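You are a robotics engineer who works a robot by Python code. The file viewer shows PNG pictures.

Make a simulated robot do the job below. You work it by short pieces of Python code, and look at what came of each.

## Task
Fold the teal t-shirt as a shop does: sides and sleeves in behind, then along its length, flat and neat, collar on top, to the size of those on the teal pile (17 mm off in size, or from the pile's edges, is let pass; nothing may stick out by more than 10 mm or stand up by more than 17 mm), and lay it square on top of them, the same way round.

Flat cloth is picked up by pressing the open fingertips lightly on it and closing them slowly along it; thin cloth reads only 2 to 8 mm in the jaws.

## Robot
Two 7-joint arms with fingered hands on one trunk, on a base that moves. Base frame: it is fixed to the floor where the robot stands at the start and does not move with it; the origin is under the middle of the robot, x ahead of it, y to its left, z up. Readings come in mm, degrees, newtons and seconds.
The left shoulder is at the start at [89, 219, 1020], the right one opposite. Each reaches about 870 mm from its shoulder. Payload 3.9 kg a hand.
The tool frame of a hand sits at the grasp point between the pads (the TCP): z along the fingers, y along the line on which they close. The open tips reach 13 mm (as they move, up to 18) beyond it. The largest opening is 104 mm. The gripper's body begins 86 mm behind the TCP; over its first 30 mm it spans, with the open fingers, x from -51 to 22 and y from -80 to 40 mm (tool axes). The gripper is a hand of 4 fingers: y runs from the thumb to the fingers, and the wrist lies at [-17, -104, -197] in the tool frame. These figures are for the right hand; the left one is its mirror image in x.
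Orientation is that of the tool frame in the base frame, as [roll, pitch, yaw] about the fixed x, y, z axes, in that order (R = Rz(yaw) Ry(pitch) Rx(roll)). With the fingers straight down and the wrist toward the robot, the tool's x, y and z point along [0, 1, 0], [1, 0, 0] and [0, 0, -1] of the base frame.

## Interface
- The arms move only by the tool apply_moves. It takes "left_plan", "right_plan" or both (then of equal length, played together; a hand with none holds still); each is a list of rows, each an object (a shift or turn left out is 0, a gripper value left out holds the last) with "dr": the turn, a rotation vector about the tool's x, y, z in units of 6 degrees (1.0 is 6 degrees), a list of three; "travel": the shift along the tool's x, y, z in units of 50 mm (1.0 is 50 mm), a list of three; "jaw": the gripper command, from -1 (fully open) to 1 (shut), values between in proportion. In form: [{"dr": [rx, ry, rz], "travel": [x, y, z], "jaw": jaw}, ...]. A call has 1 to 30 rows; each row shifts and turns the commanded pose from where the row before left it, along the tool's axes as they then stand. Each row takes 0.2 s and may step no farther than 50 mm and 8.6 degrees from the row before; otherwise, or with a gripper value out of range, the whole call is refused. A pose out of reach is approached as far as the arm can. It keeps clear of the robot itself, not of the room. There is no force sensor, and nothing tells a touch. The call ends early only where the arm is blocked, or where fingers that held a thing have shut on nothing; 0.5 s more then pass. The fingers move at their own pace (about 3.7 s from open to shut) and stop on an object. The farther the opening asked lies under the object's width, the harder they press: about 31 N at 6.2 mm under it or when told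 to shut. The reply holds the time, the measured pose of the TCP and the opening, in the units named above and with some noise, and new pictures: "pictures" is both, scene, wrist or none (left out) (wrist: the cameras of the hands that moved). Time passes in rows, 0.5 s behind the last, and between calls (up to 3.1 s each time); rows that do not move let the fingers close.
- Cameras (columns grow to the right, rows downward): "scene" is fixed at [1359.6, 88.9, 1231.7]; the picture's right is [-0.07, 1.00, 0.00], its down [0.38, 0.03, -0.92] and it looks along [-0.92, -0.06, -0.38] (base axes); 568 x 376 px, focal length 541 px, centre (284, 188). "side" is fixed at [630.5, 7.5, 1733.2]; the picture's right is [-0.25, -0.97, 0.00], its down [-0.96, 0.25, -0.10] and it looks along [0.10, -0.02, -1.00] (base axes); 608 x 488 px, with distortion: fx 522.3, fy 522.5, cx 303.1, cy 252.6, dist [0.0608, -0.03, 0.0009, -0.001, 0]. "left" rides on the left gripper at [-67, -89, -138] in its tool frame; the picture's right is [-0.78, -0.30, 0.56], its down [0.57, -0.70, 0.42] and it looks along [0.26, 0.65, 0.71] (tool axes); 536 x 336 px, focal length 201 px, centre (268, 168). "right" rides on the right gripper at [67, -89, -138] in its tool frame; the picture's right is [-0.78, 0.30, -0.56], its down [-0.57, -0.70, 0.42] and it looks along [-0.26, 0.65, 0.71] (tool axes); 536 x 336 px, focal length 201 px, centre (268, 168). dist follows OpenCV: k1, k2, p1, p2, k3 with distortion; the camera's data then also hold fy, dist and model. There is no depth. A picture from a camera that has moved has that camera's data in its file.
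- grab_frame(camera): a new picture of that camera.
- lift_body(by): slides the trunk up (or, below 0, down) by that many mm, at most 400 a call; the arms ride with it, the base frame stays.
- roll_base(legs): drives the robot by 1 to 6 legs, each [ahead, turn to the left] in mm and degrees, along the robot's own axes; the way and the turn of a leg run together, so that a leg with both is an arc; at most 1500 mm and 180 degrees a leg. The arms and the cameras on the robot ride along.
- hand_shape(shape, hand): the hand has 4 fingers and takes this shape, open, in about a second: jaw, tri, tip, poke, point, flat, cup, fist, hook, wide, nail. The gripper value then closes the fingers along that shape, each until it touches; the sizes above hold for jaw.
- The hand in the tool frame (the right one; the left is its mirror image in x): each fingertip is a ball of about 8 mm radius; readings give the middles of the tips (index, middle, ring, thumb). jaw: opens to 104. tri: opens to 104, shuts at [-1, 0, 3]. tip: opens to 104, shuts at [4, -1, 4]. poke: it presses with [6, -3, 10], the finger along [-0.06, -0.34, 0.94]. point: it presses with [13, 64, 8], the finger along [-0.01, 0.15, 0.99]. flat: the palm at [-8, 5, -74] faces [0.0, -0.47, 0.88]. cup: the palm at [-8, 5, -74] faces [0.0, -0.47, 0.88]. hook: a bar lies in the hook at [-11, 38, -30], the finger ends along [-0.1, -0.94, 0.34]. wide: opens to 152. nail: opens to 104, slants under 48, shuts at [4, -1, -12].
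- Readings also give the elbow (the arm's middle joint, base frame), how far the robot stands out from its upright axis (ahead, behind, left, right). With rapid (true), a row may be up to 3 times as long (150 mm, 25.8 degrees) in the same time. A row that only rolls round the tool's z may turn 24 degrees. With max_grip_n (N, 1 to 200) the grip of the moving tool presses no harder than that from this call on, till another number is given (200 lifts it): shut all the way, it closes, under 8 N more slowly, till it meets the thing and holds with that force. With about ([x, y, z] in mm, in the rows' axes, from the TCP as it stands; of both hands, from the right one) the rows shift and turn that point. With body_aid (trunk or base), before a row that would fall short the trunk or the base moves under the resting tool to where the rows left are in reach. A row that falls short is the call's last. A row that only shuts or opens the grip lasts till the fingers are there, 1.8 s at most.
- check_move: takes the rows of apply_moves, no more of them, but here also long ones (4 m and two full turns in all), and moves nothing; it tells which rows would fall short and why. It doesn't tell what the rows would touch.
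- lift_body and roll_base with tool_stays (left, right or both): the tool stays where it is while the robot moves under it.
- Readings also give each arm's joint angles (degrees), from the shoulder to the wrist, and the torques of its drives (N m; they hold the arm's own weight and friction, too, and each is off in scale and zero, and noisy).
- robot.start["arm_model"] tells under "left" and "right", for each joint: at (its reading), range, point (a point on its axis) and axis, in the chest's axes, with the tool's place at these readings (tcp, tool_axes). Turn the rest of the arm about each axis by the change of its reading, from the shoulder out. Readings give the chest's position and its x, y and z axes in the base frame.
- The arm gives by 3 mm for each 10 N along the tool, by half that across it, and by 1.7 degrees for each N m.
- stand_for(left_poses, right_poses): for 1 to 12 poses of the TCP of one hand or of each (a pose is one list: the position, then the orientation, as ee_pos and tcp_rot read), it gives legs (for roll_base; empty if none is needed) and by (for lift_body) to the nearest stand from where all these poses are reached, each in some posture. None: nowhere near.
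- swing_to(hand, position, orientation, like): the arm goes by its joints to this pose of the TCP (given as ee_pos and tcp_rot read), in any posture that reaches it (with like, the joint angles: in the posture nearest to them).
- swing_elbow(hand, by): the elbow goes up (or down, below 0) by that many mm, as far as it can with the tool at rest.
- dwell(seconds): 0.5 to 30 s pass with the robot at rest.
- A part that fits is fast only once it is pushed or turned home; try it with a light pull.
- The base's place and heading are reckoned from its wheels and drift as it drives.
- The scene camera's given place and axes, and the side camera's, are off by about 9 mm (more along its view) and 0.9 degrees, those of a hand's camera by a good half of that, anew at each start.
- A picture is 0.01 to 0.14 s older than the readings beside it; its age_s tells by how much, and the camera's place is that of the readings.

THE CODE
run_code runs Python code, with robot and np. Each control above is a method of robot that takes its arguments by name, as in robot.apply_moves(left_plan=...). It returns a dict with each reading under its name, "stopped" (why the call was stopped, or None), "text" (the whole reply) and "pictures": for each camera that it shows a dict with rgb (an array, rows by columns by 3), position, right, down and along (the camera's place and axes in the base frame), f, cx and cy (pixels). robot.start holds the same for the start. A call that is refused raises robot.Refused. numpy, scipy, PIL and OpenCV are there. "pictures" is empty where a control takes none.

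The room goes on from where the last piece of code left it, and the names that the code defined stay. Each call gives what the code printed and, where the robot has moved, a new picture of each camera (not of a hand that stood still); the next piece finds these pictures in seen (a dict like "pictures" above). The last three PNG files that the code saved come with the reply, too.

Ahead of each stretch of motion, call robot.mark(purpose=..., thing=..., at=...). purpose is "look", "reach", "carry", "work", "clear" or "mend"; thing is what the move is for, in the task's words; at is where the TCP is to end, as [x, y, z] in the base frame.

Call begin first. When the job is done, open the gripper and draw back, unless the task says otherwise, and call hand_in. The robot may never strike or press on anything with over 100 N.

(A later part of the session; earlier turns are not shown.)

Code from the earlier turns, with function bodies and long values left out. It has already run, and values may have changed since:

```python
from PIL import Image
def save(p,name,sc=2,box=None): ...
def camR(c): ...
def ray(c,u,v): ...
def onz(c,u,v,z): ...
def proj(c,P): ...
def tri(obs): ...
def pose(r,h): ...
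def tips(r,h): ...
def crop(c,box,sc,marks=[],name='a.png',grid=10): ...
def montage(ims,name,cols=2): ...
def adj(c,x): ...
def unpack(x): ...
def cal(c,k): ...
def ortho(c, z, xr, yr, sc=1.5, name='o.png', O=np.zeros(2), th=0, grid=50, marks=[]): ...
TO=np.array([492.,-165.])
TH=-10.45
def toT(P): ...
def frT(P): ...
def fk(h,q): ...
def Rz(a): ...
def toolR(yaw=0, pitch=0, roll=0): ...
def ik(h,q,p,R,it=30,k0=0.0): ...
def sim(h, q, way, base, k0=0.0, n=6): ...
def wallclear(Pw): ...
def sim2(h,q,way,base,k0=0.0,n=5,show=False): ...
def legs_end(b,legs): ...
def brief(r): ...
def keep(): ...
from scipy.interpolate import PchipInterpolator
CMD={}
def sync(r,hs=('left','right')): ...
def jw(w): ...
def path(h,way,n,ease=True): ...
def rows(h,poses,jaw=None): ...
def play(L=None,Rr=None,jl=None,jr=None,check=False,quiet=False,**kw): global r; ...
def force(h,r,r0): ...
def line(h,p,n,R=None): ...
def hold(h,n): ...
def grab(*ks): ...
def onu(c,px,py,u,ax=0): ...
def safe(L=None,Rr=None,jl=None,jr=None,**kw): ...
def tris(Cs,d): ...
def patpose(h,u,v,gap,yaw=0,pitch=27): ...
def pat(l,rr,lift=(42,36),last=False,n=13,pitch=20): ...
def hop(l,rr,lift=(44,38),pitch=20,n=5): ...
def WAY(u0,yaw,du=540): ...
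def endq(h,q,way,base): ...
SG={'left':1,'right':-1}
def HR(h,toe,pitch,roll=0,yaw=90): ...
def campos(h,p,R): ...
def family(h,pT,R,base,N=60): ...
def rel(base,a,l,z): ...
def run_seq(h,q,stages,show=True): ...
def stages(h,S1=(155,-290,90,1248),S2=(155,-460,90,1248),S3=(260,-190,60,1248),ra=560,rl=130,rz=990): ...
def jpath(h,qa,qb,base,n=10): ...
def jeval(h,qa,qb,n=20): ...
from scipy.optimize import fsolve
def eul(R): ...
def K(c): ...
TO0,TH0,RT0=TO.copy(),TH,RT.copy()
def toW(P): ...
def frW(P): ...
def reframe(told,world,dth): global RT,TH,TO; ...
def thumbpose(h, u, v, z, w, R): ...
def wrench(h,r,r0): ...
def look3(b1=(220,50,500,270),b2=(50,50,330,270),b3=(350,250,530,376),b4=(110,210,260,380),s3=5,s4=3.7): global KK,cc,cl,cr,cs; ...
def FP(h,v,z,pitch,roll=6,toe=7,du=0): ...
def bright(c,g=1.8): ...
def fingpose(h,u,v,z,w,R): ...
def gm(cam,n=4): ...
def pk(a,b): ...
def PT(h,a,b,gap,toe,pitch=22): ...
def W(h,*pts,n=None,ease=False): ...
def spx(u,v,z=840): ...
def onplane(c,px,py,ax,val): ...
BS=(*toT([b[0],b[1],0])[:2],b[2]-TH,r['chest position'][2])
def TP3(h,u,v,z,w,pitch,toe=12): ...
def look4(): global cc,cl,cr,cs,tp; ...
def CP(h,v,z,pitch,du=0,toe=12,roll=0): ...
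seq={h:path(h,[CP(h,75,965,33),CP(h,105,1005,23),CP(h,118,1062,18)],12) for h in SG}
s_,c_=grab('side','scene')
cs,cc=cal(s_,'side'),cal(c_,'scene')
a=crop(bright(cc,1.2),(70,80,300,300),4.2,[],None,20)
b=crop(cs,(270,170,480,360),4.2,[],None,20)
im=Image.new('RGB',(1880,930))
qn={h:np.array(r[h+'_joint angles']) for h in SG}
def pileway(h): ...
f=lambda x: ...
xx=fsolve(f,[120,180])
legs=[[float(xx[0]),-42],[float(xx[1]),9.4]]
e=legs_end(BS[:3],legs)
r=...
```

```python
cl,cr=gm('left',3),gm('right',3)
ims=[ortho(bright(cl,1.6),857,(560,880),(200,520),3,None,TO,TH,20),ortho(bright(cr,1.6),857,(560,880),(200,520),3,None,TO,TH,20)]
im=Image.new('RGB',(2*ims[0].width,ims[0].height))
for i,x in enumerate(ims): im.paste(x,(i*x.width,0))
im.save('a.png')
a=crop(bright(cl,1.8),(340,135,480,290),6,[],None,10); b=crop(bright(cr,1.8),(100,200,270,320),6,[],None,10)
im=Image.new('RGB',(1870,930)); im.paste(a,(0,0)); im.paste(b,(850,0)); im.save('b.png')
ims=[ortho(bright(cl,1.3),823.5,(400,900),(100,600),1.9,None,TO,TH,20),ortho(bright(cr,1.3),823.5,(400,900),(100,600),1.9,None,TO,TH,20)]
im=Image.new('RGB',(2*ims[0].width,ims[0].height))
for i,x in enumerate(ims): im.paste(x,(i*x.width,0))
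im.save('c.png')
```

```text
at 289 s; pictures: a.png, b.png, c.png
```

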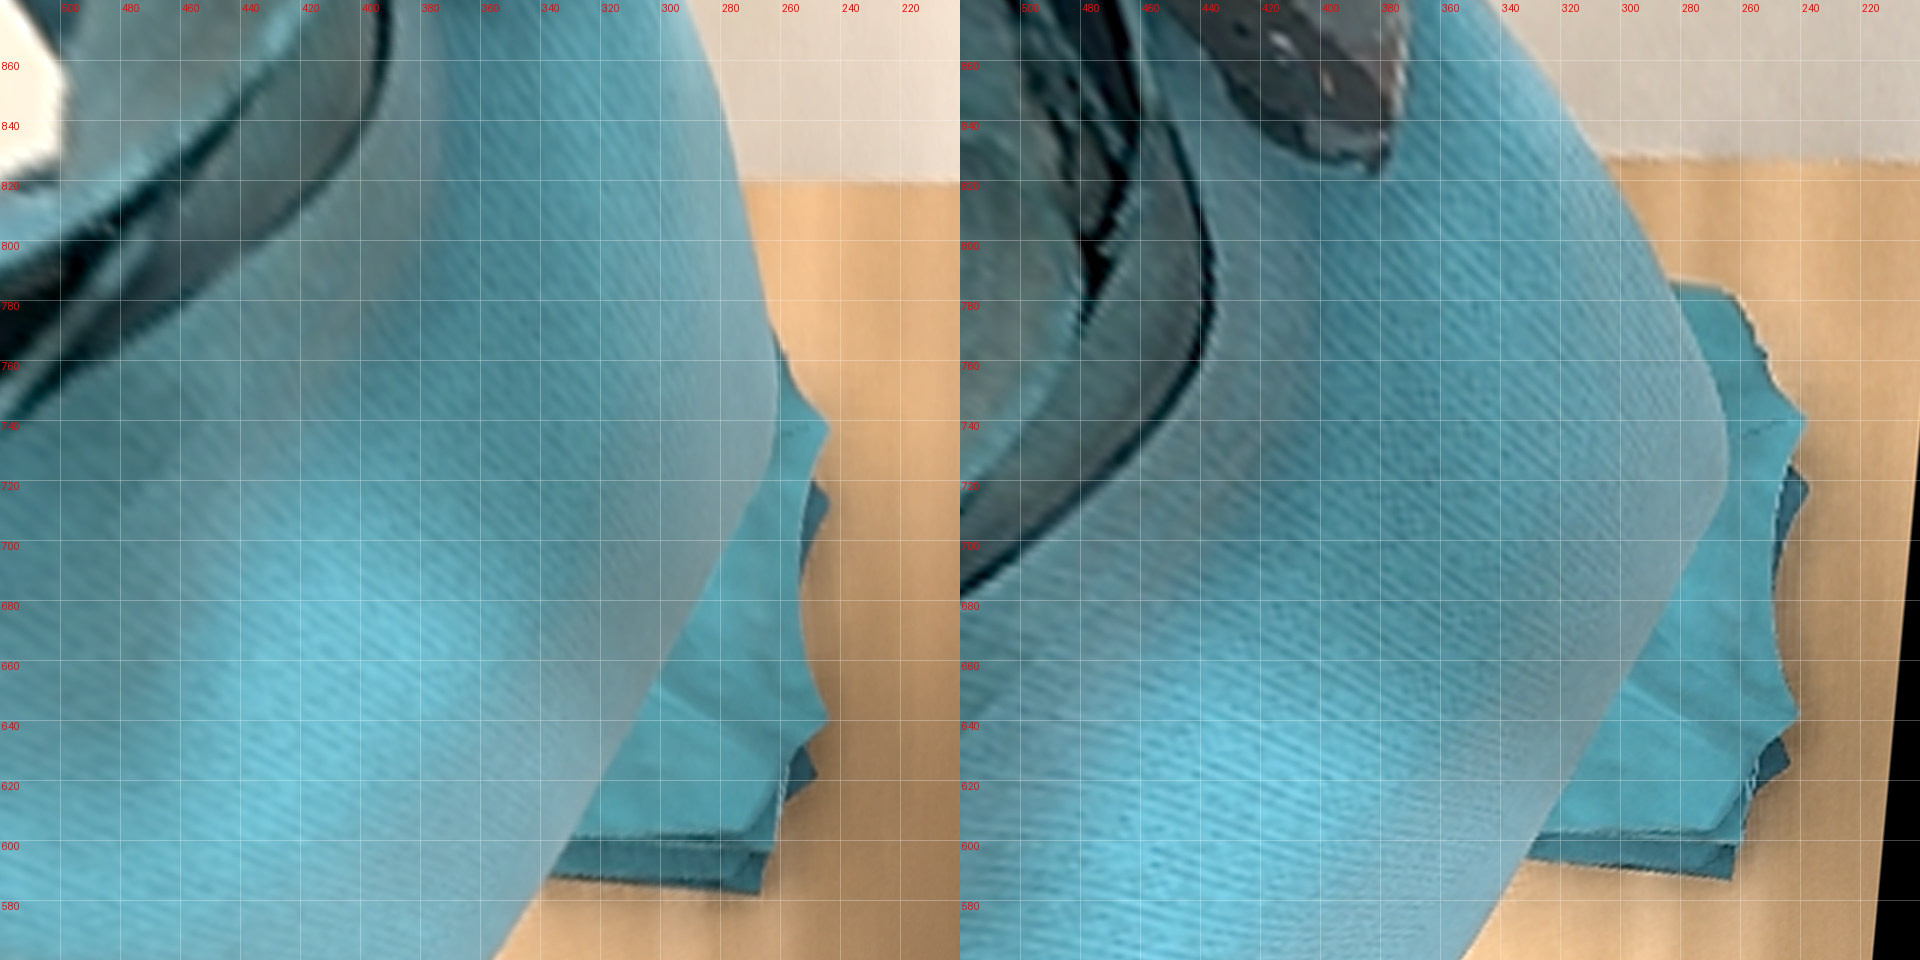

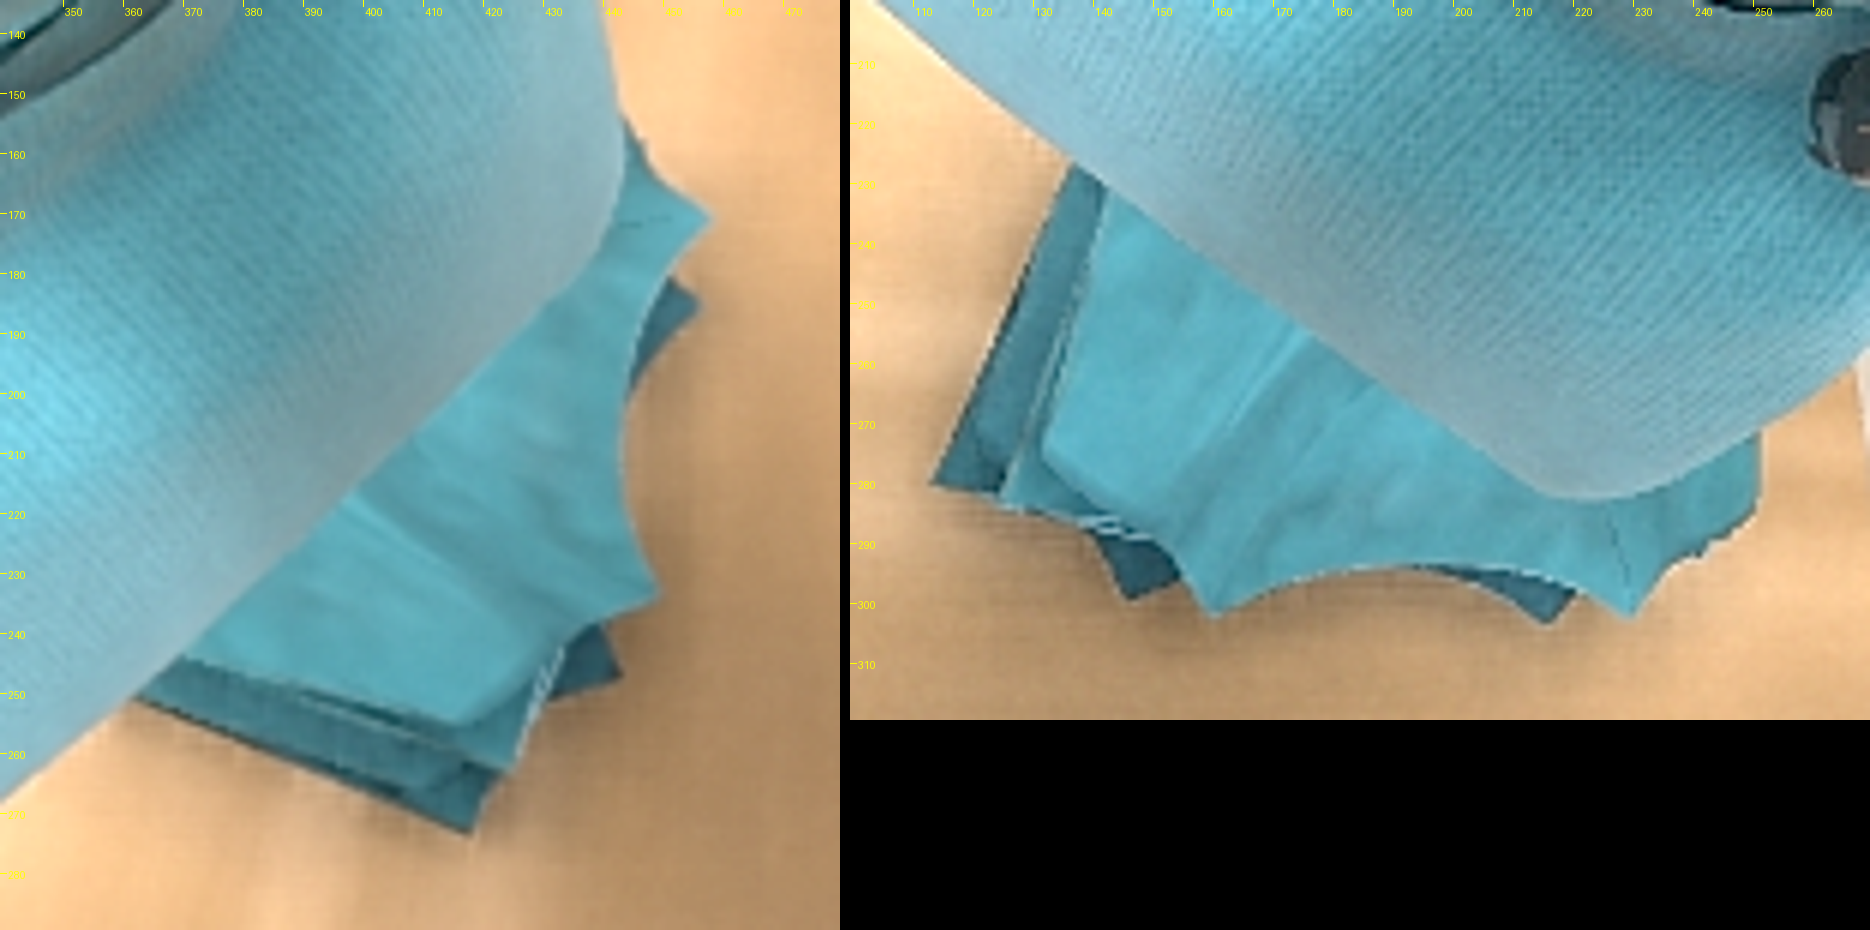

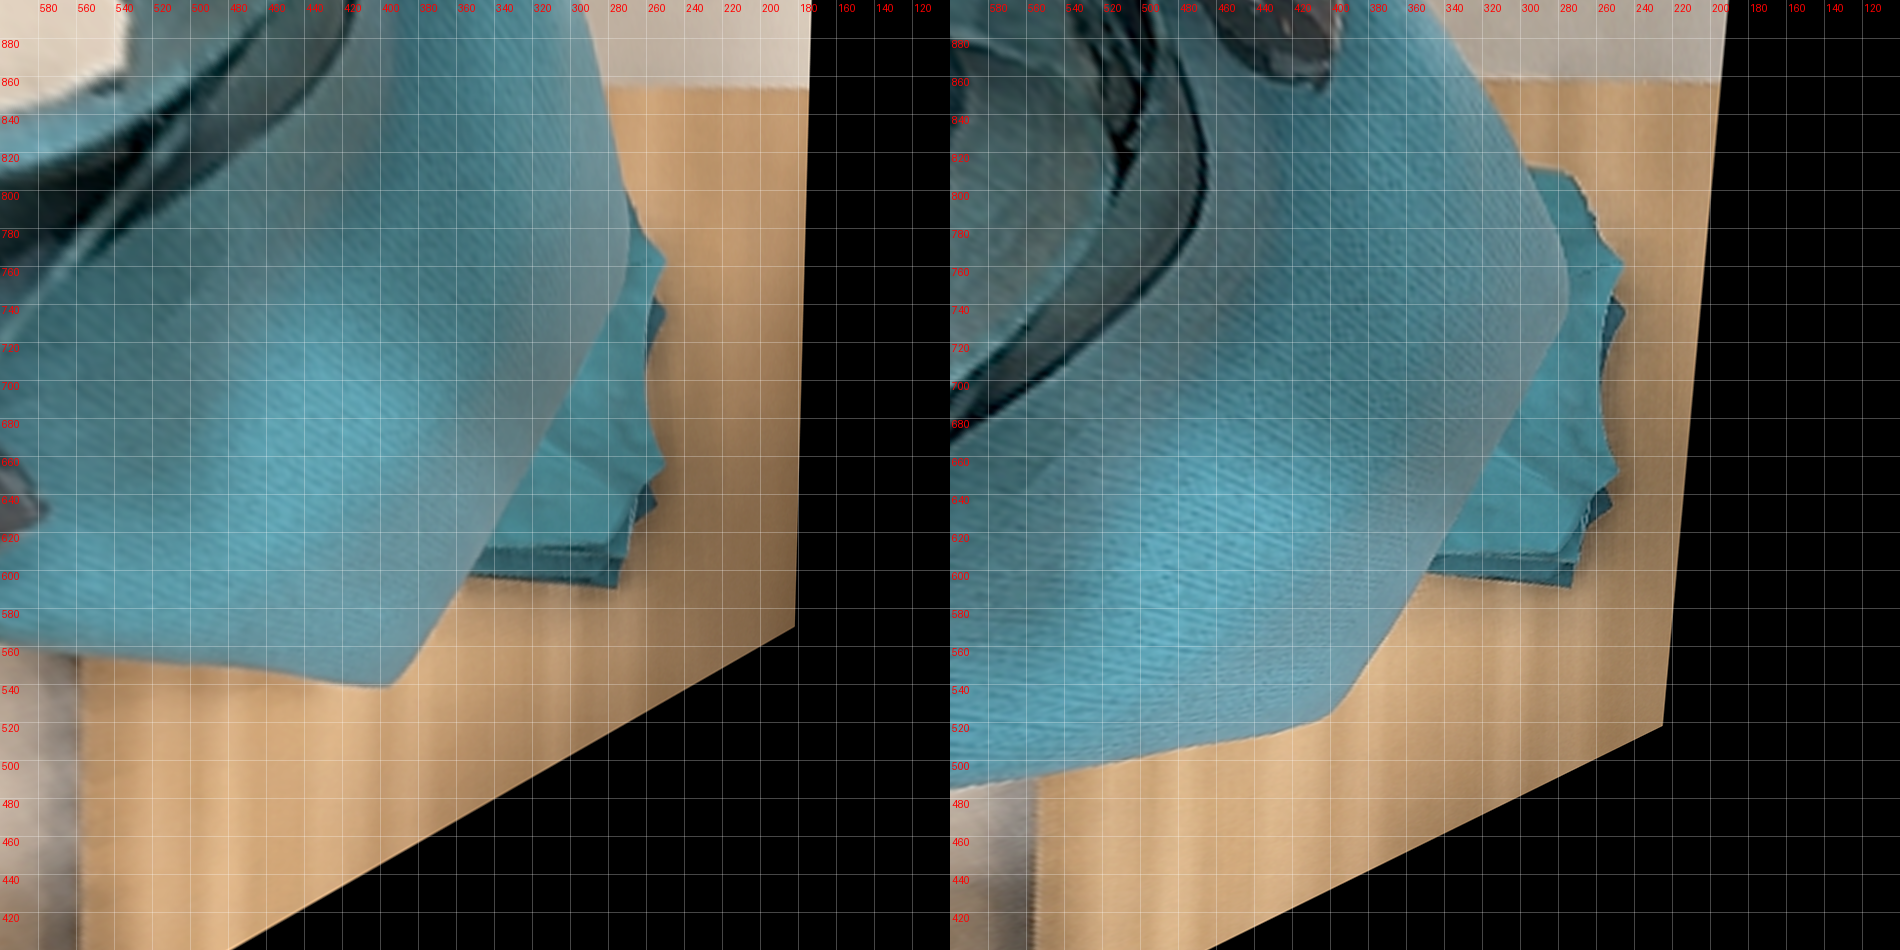

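```python
def pair(u,v,z,th,pitch,sp=130.,toe=12):
    d=np.array([np.cos(np.radians(th)),np.sin(np.radians(th)),0])
    return {h:(np.array([u,v,z])-SG[h]*sp/2*d,HR(h,toe,pitch,0,yaw=90+th)) for h in SG}
def pairpath(P0,way,n,ease=True):
    A=np.array([P0]+list(way),float); d=np.linalg.norm(np.diff(A[:,:3],axis=0),axis=1)+1.5*np.abs(np.diff(A[:,3]))+1e-3; t=np.r_[0,np.cumsum(d)]/d.sum()
    s_=np.arange(1,n+1)/n
    if ease: s_=0.3*s_+0.7*(3*s_**2-2*s_**3)
    X=PchipInterpolator(t,A)(np.clip(s_,0,1)); ps=[pair(*x) for x in X]
    return [p['left'] for p in ps],[p['right'] for p in ps]
c0=(CMD['left'][0]+CMD['right'][0])/2; dd=CMD['right'][0]-CMD['left'][0]
P0=(*c0,np.degrees(np.arctan2(dd[1],dd[0])),17.8); print(P0)
P1=(694.5,450,1045,-1,18)
L,Rr=pairpath(P0,[P1],16)
robot.mark(purpose='carry',thing='folded teal t-shirt onto the teal pile',at=frT([693,316,877]).tolist())
x=safe(L,Rr)
cl,cr=gm('left',2),gm('right',2)
ims=[ortho(bright(cl,1.4),860,(540,860),(290,590),3,None,TO,TH,20),ortho(bright(cr,1.4),860,(540,860),(290,590),3,None,TO,TH,20)]
im=Image.new('RGB',(2*ims[0].width,ims[0].height))
for i,x in enumerate(ims): im.paste(x,(i*x.width,0))
im.save('a.png')
```

```text
(np.float64(604.1261423245057), np.float64(293.5246280407471), np.float64(1061.4), np.float64(-32.453713747674605), 17.8)
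t 292.2 stopped None
left T [ 629.6  451.3 1044.4] rot [162.1, -0.1, 155.3] w 5.4 elbow [ 230.6  276.6 1166. ] q [63.4, 34.1, -65.0, 88.0, 16.3, -84.2, 87.2]
right T [ 758.9  449.8 1044.6] rot [162.0, -0.1, 179.5] w 0.0 elbow [ 750.2  -50.9 1241.1] q [78.5, 37.9, -73.7, 62.6, 96.5, -30.0, -10.3]
base T [ 295.4 -189.4] 56.150000000000006 chest [745.7, -397.4, 1248.7]
left err [ 0.1  0.1 -0.6] ang [0.1 0.  0.3] w 5.4 tq [17.26, 5.7, 8.43, 2.36, -1.44, 0.12, 0.05]
right err [-0.6  0.9 -0.4] ang [-0.   0.1  0.1] w 0.0 tq [18.7, 5.62, 6.88, -0.99, -1.04, 0.86, 0.09]
at 293 s; pictures: scene, right, left, side, a.png
```

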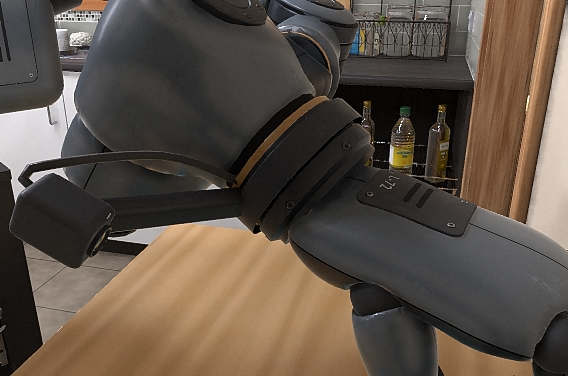

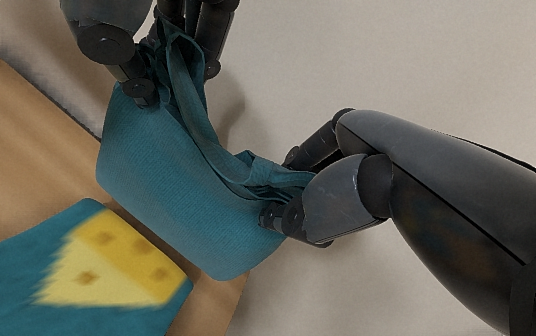

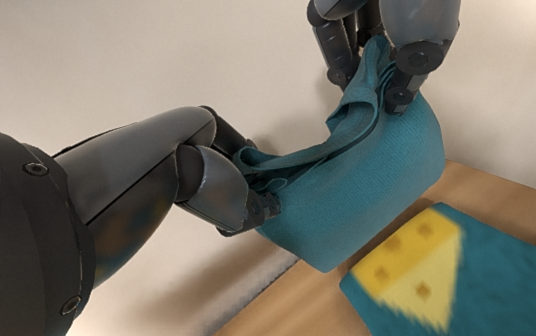

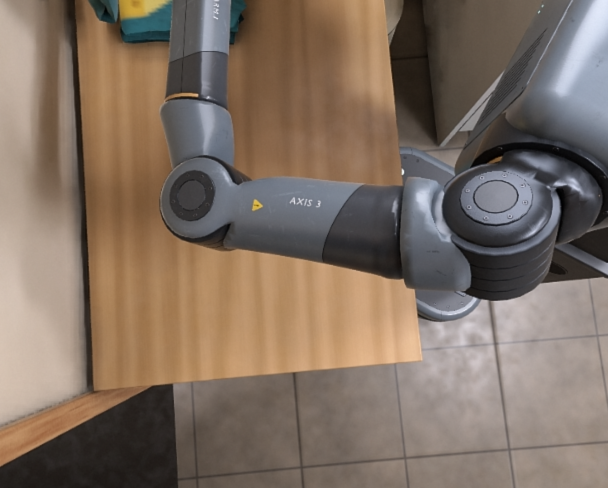

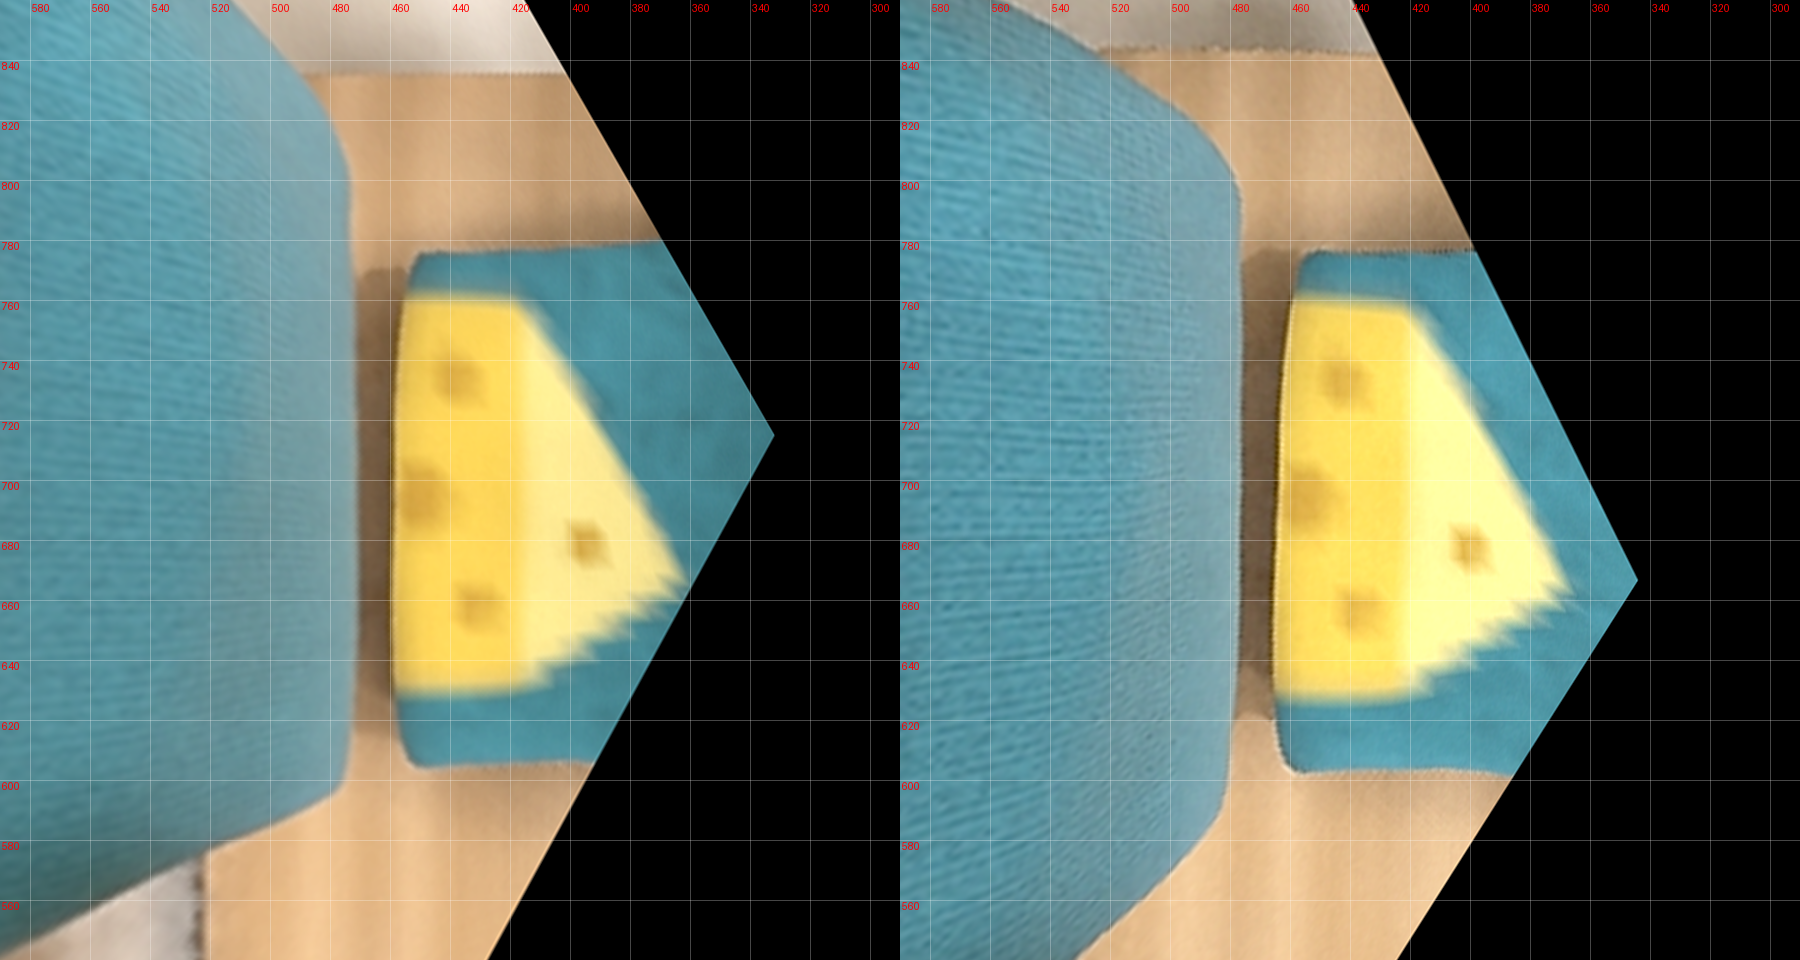

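```python
print(P1)
brief(r)
```

```text
(694.5, 450, 1045, -1, 18)
t 292.2 stopped None
left T [ 629.6  451.3 1044.4] rot [162.1, -0.1, 155.3] w 5.4 elbow [ 230.6  276.6 1166. ] q [63.4, 34.1, -65.0, 88.0, 16.3, -84.2, 87.2]
right T [ 758.9  449.8 1044.6] rot [162.0, -0.1, 179.5] w 0.0 elbow [ 750.2  -50.9 1241.1] q [78.5, 37.9, -73.7, 62.6, 96.5, -30.0, -10.3]
base T [ 295.4 -189.4] 56.150000000000006 chest [745.7, -397.4, 1248.7]
at 293 s; pictures: none, as the robot has not moved
```

```python
look4()
cl=gm('left'); cr=gm('right'); cs=gm('side')
ims=[ortho(bright(c,1.5),860,(560,840),(190,520),2.6,None,TO,TH,50) for c in (cl,cr)]
im=Image.new('RGB',(ims[0].width*2+10,ims[0].height)); im.paste(ims[0],(0,0)); im.paste(ims[1],(ims[0].width+10,0)); im.save('b.png')
Image.fromarray(cs['rgb']).resize((1216,976),Image.LANCZOS).save('c.png')
```

```text
[[ 641.4  462.3 1044. ]
 [ 621.8  465.4 1044.9]
 [ 601.5  463.  1044.1]
 [ 628.7  445.6 1040.3]
 [ 749.2  458.7 1042.9]
 [ 766.7  463.8 1043.8]
 [ 787.9  458.6 1045. ]
 [ 760.   440.7 1038.5]]
at 293 s; pictures: a.png, b.png, c.png
```

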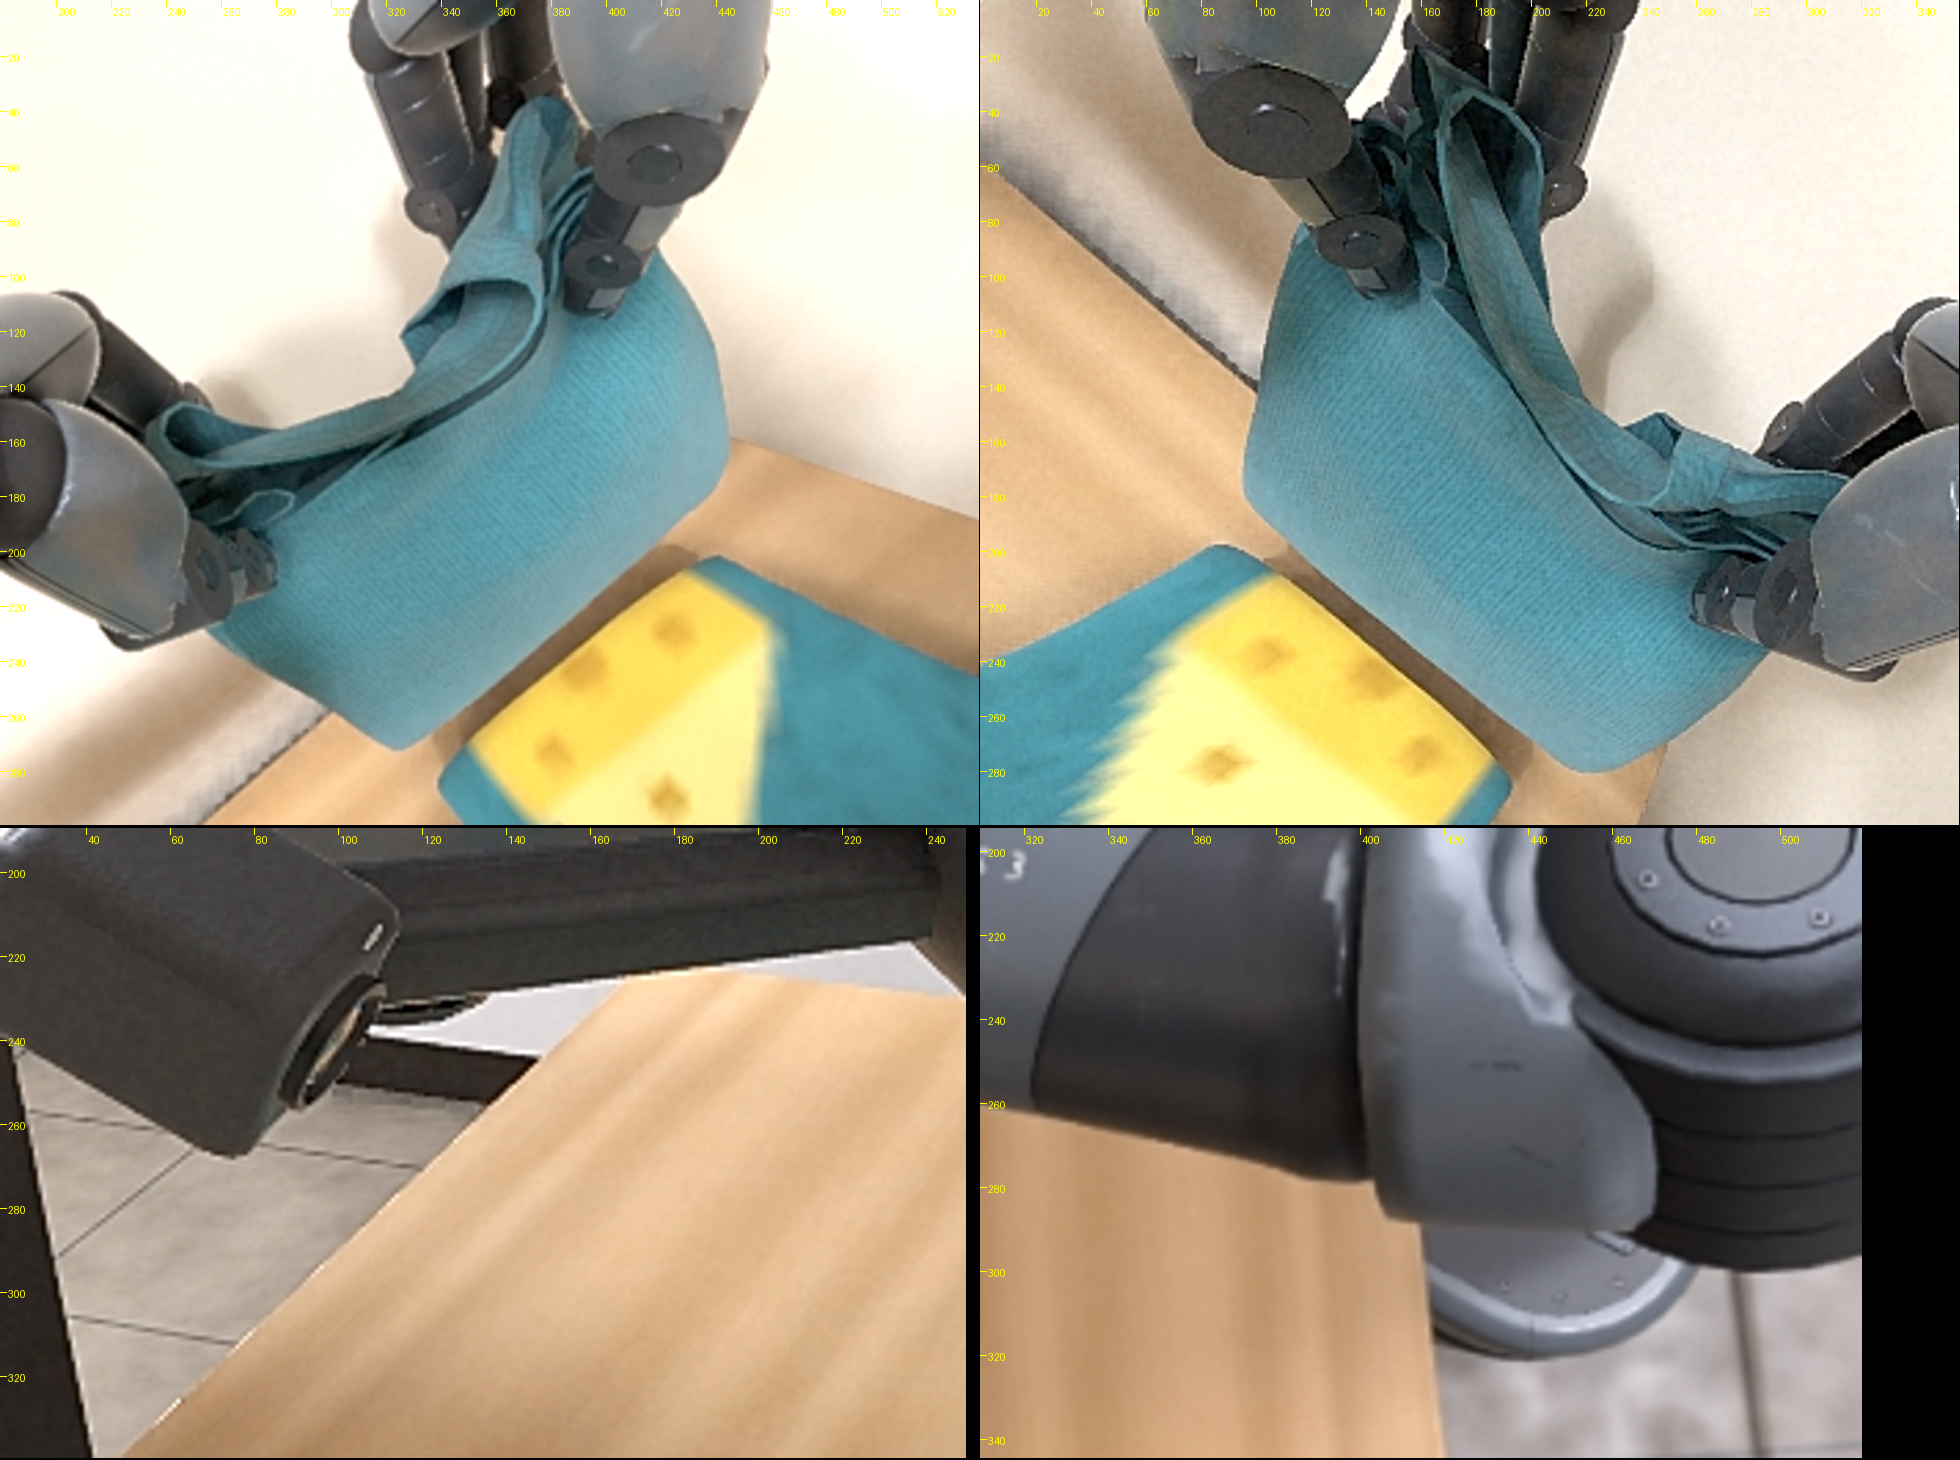

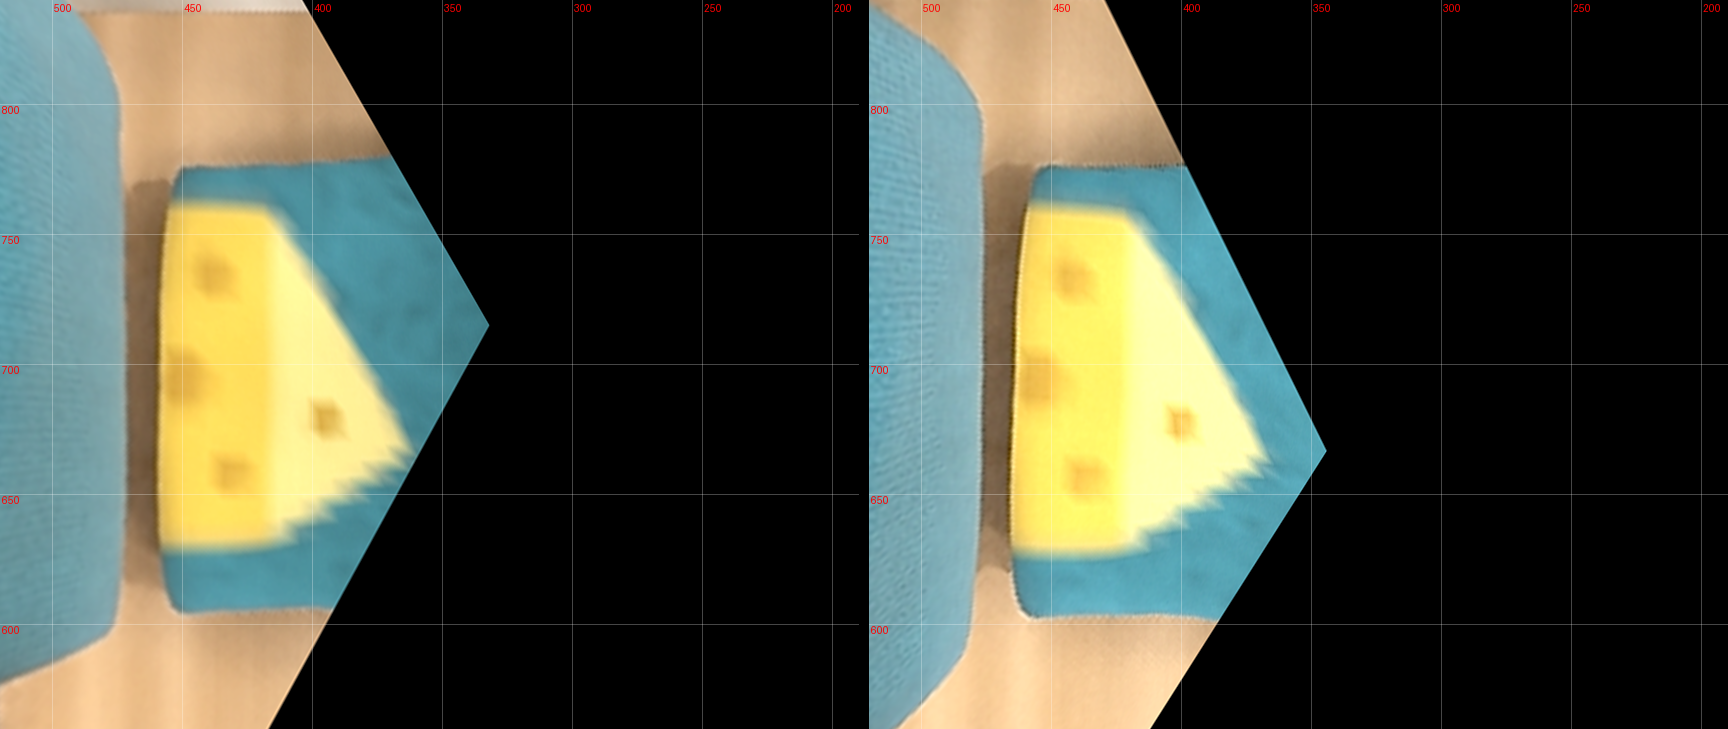

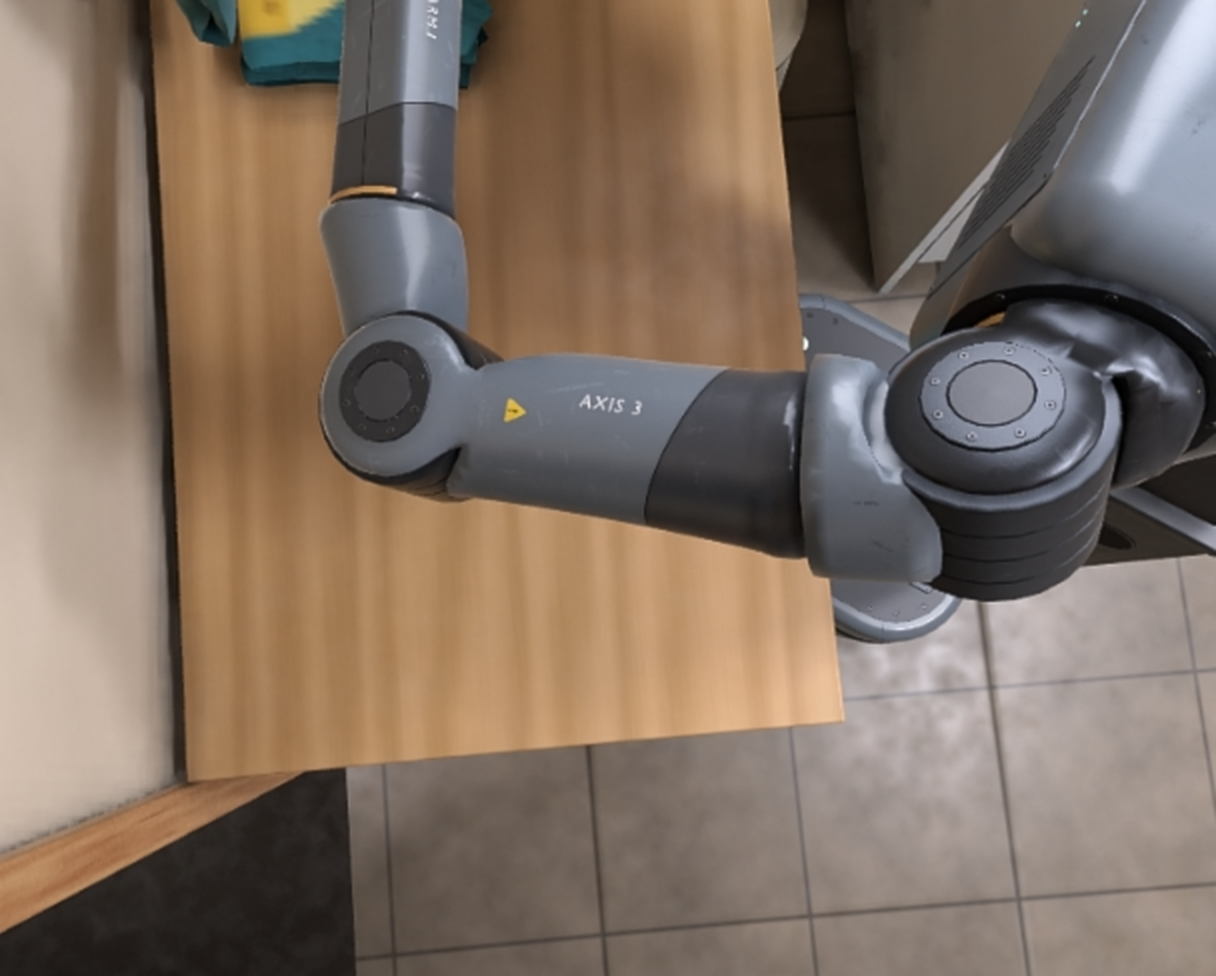

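```python
a=crop(bright(cl,1.3),(240,130,536,336),6,[],None,10); a.save('a.png')
b=crop(bright(cr,1.3),(0,130,296,336),6,[],None,10); b.save('b.png')
ortho(cs,850,(540,680),(200,540),4,'c.png',TO0,TH0,20)
```

```text
at 293 s; pictures: a.png, b.png, c.png
```

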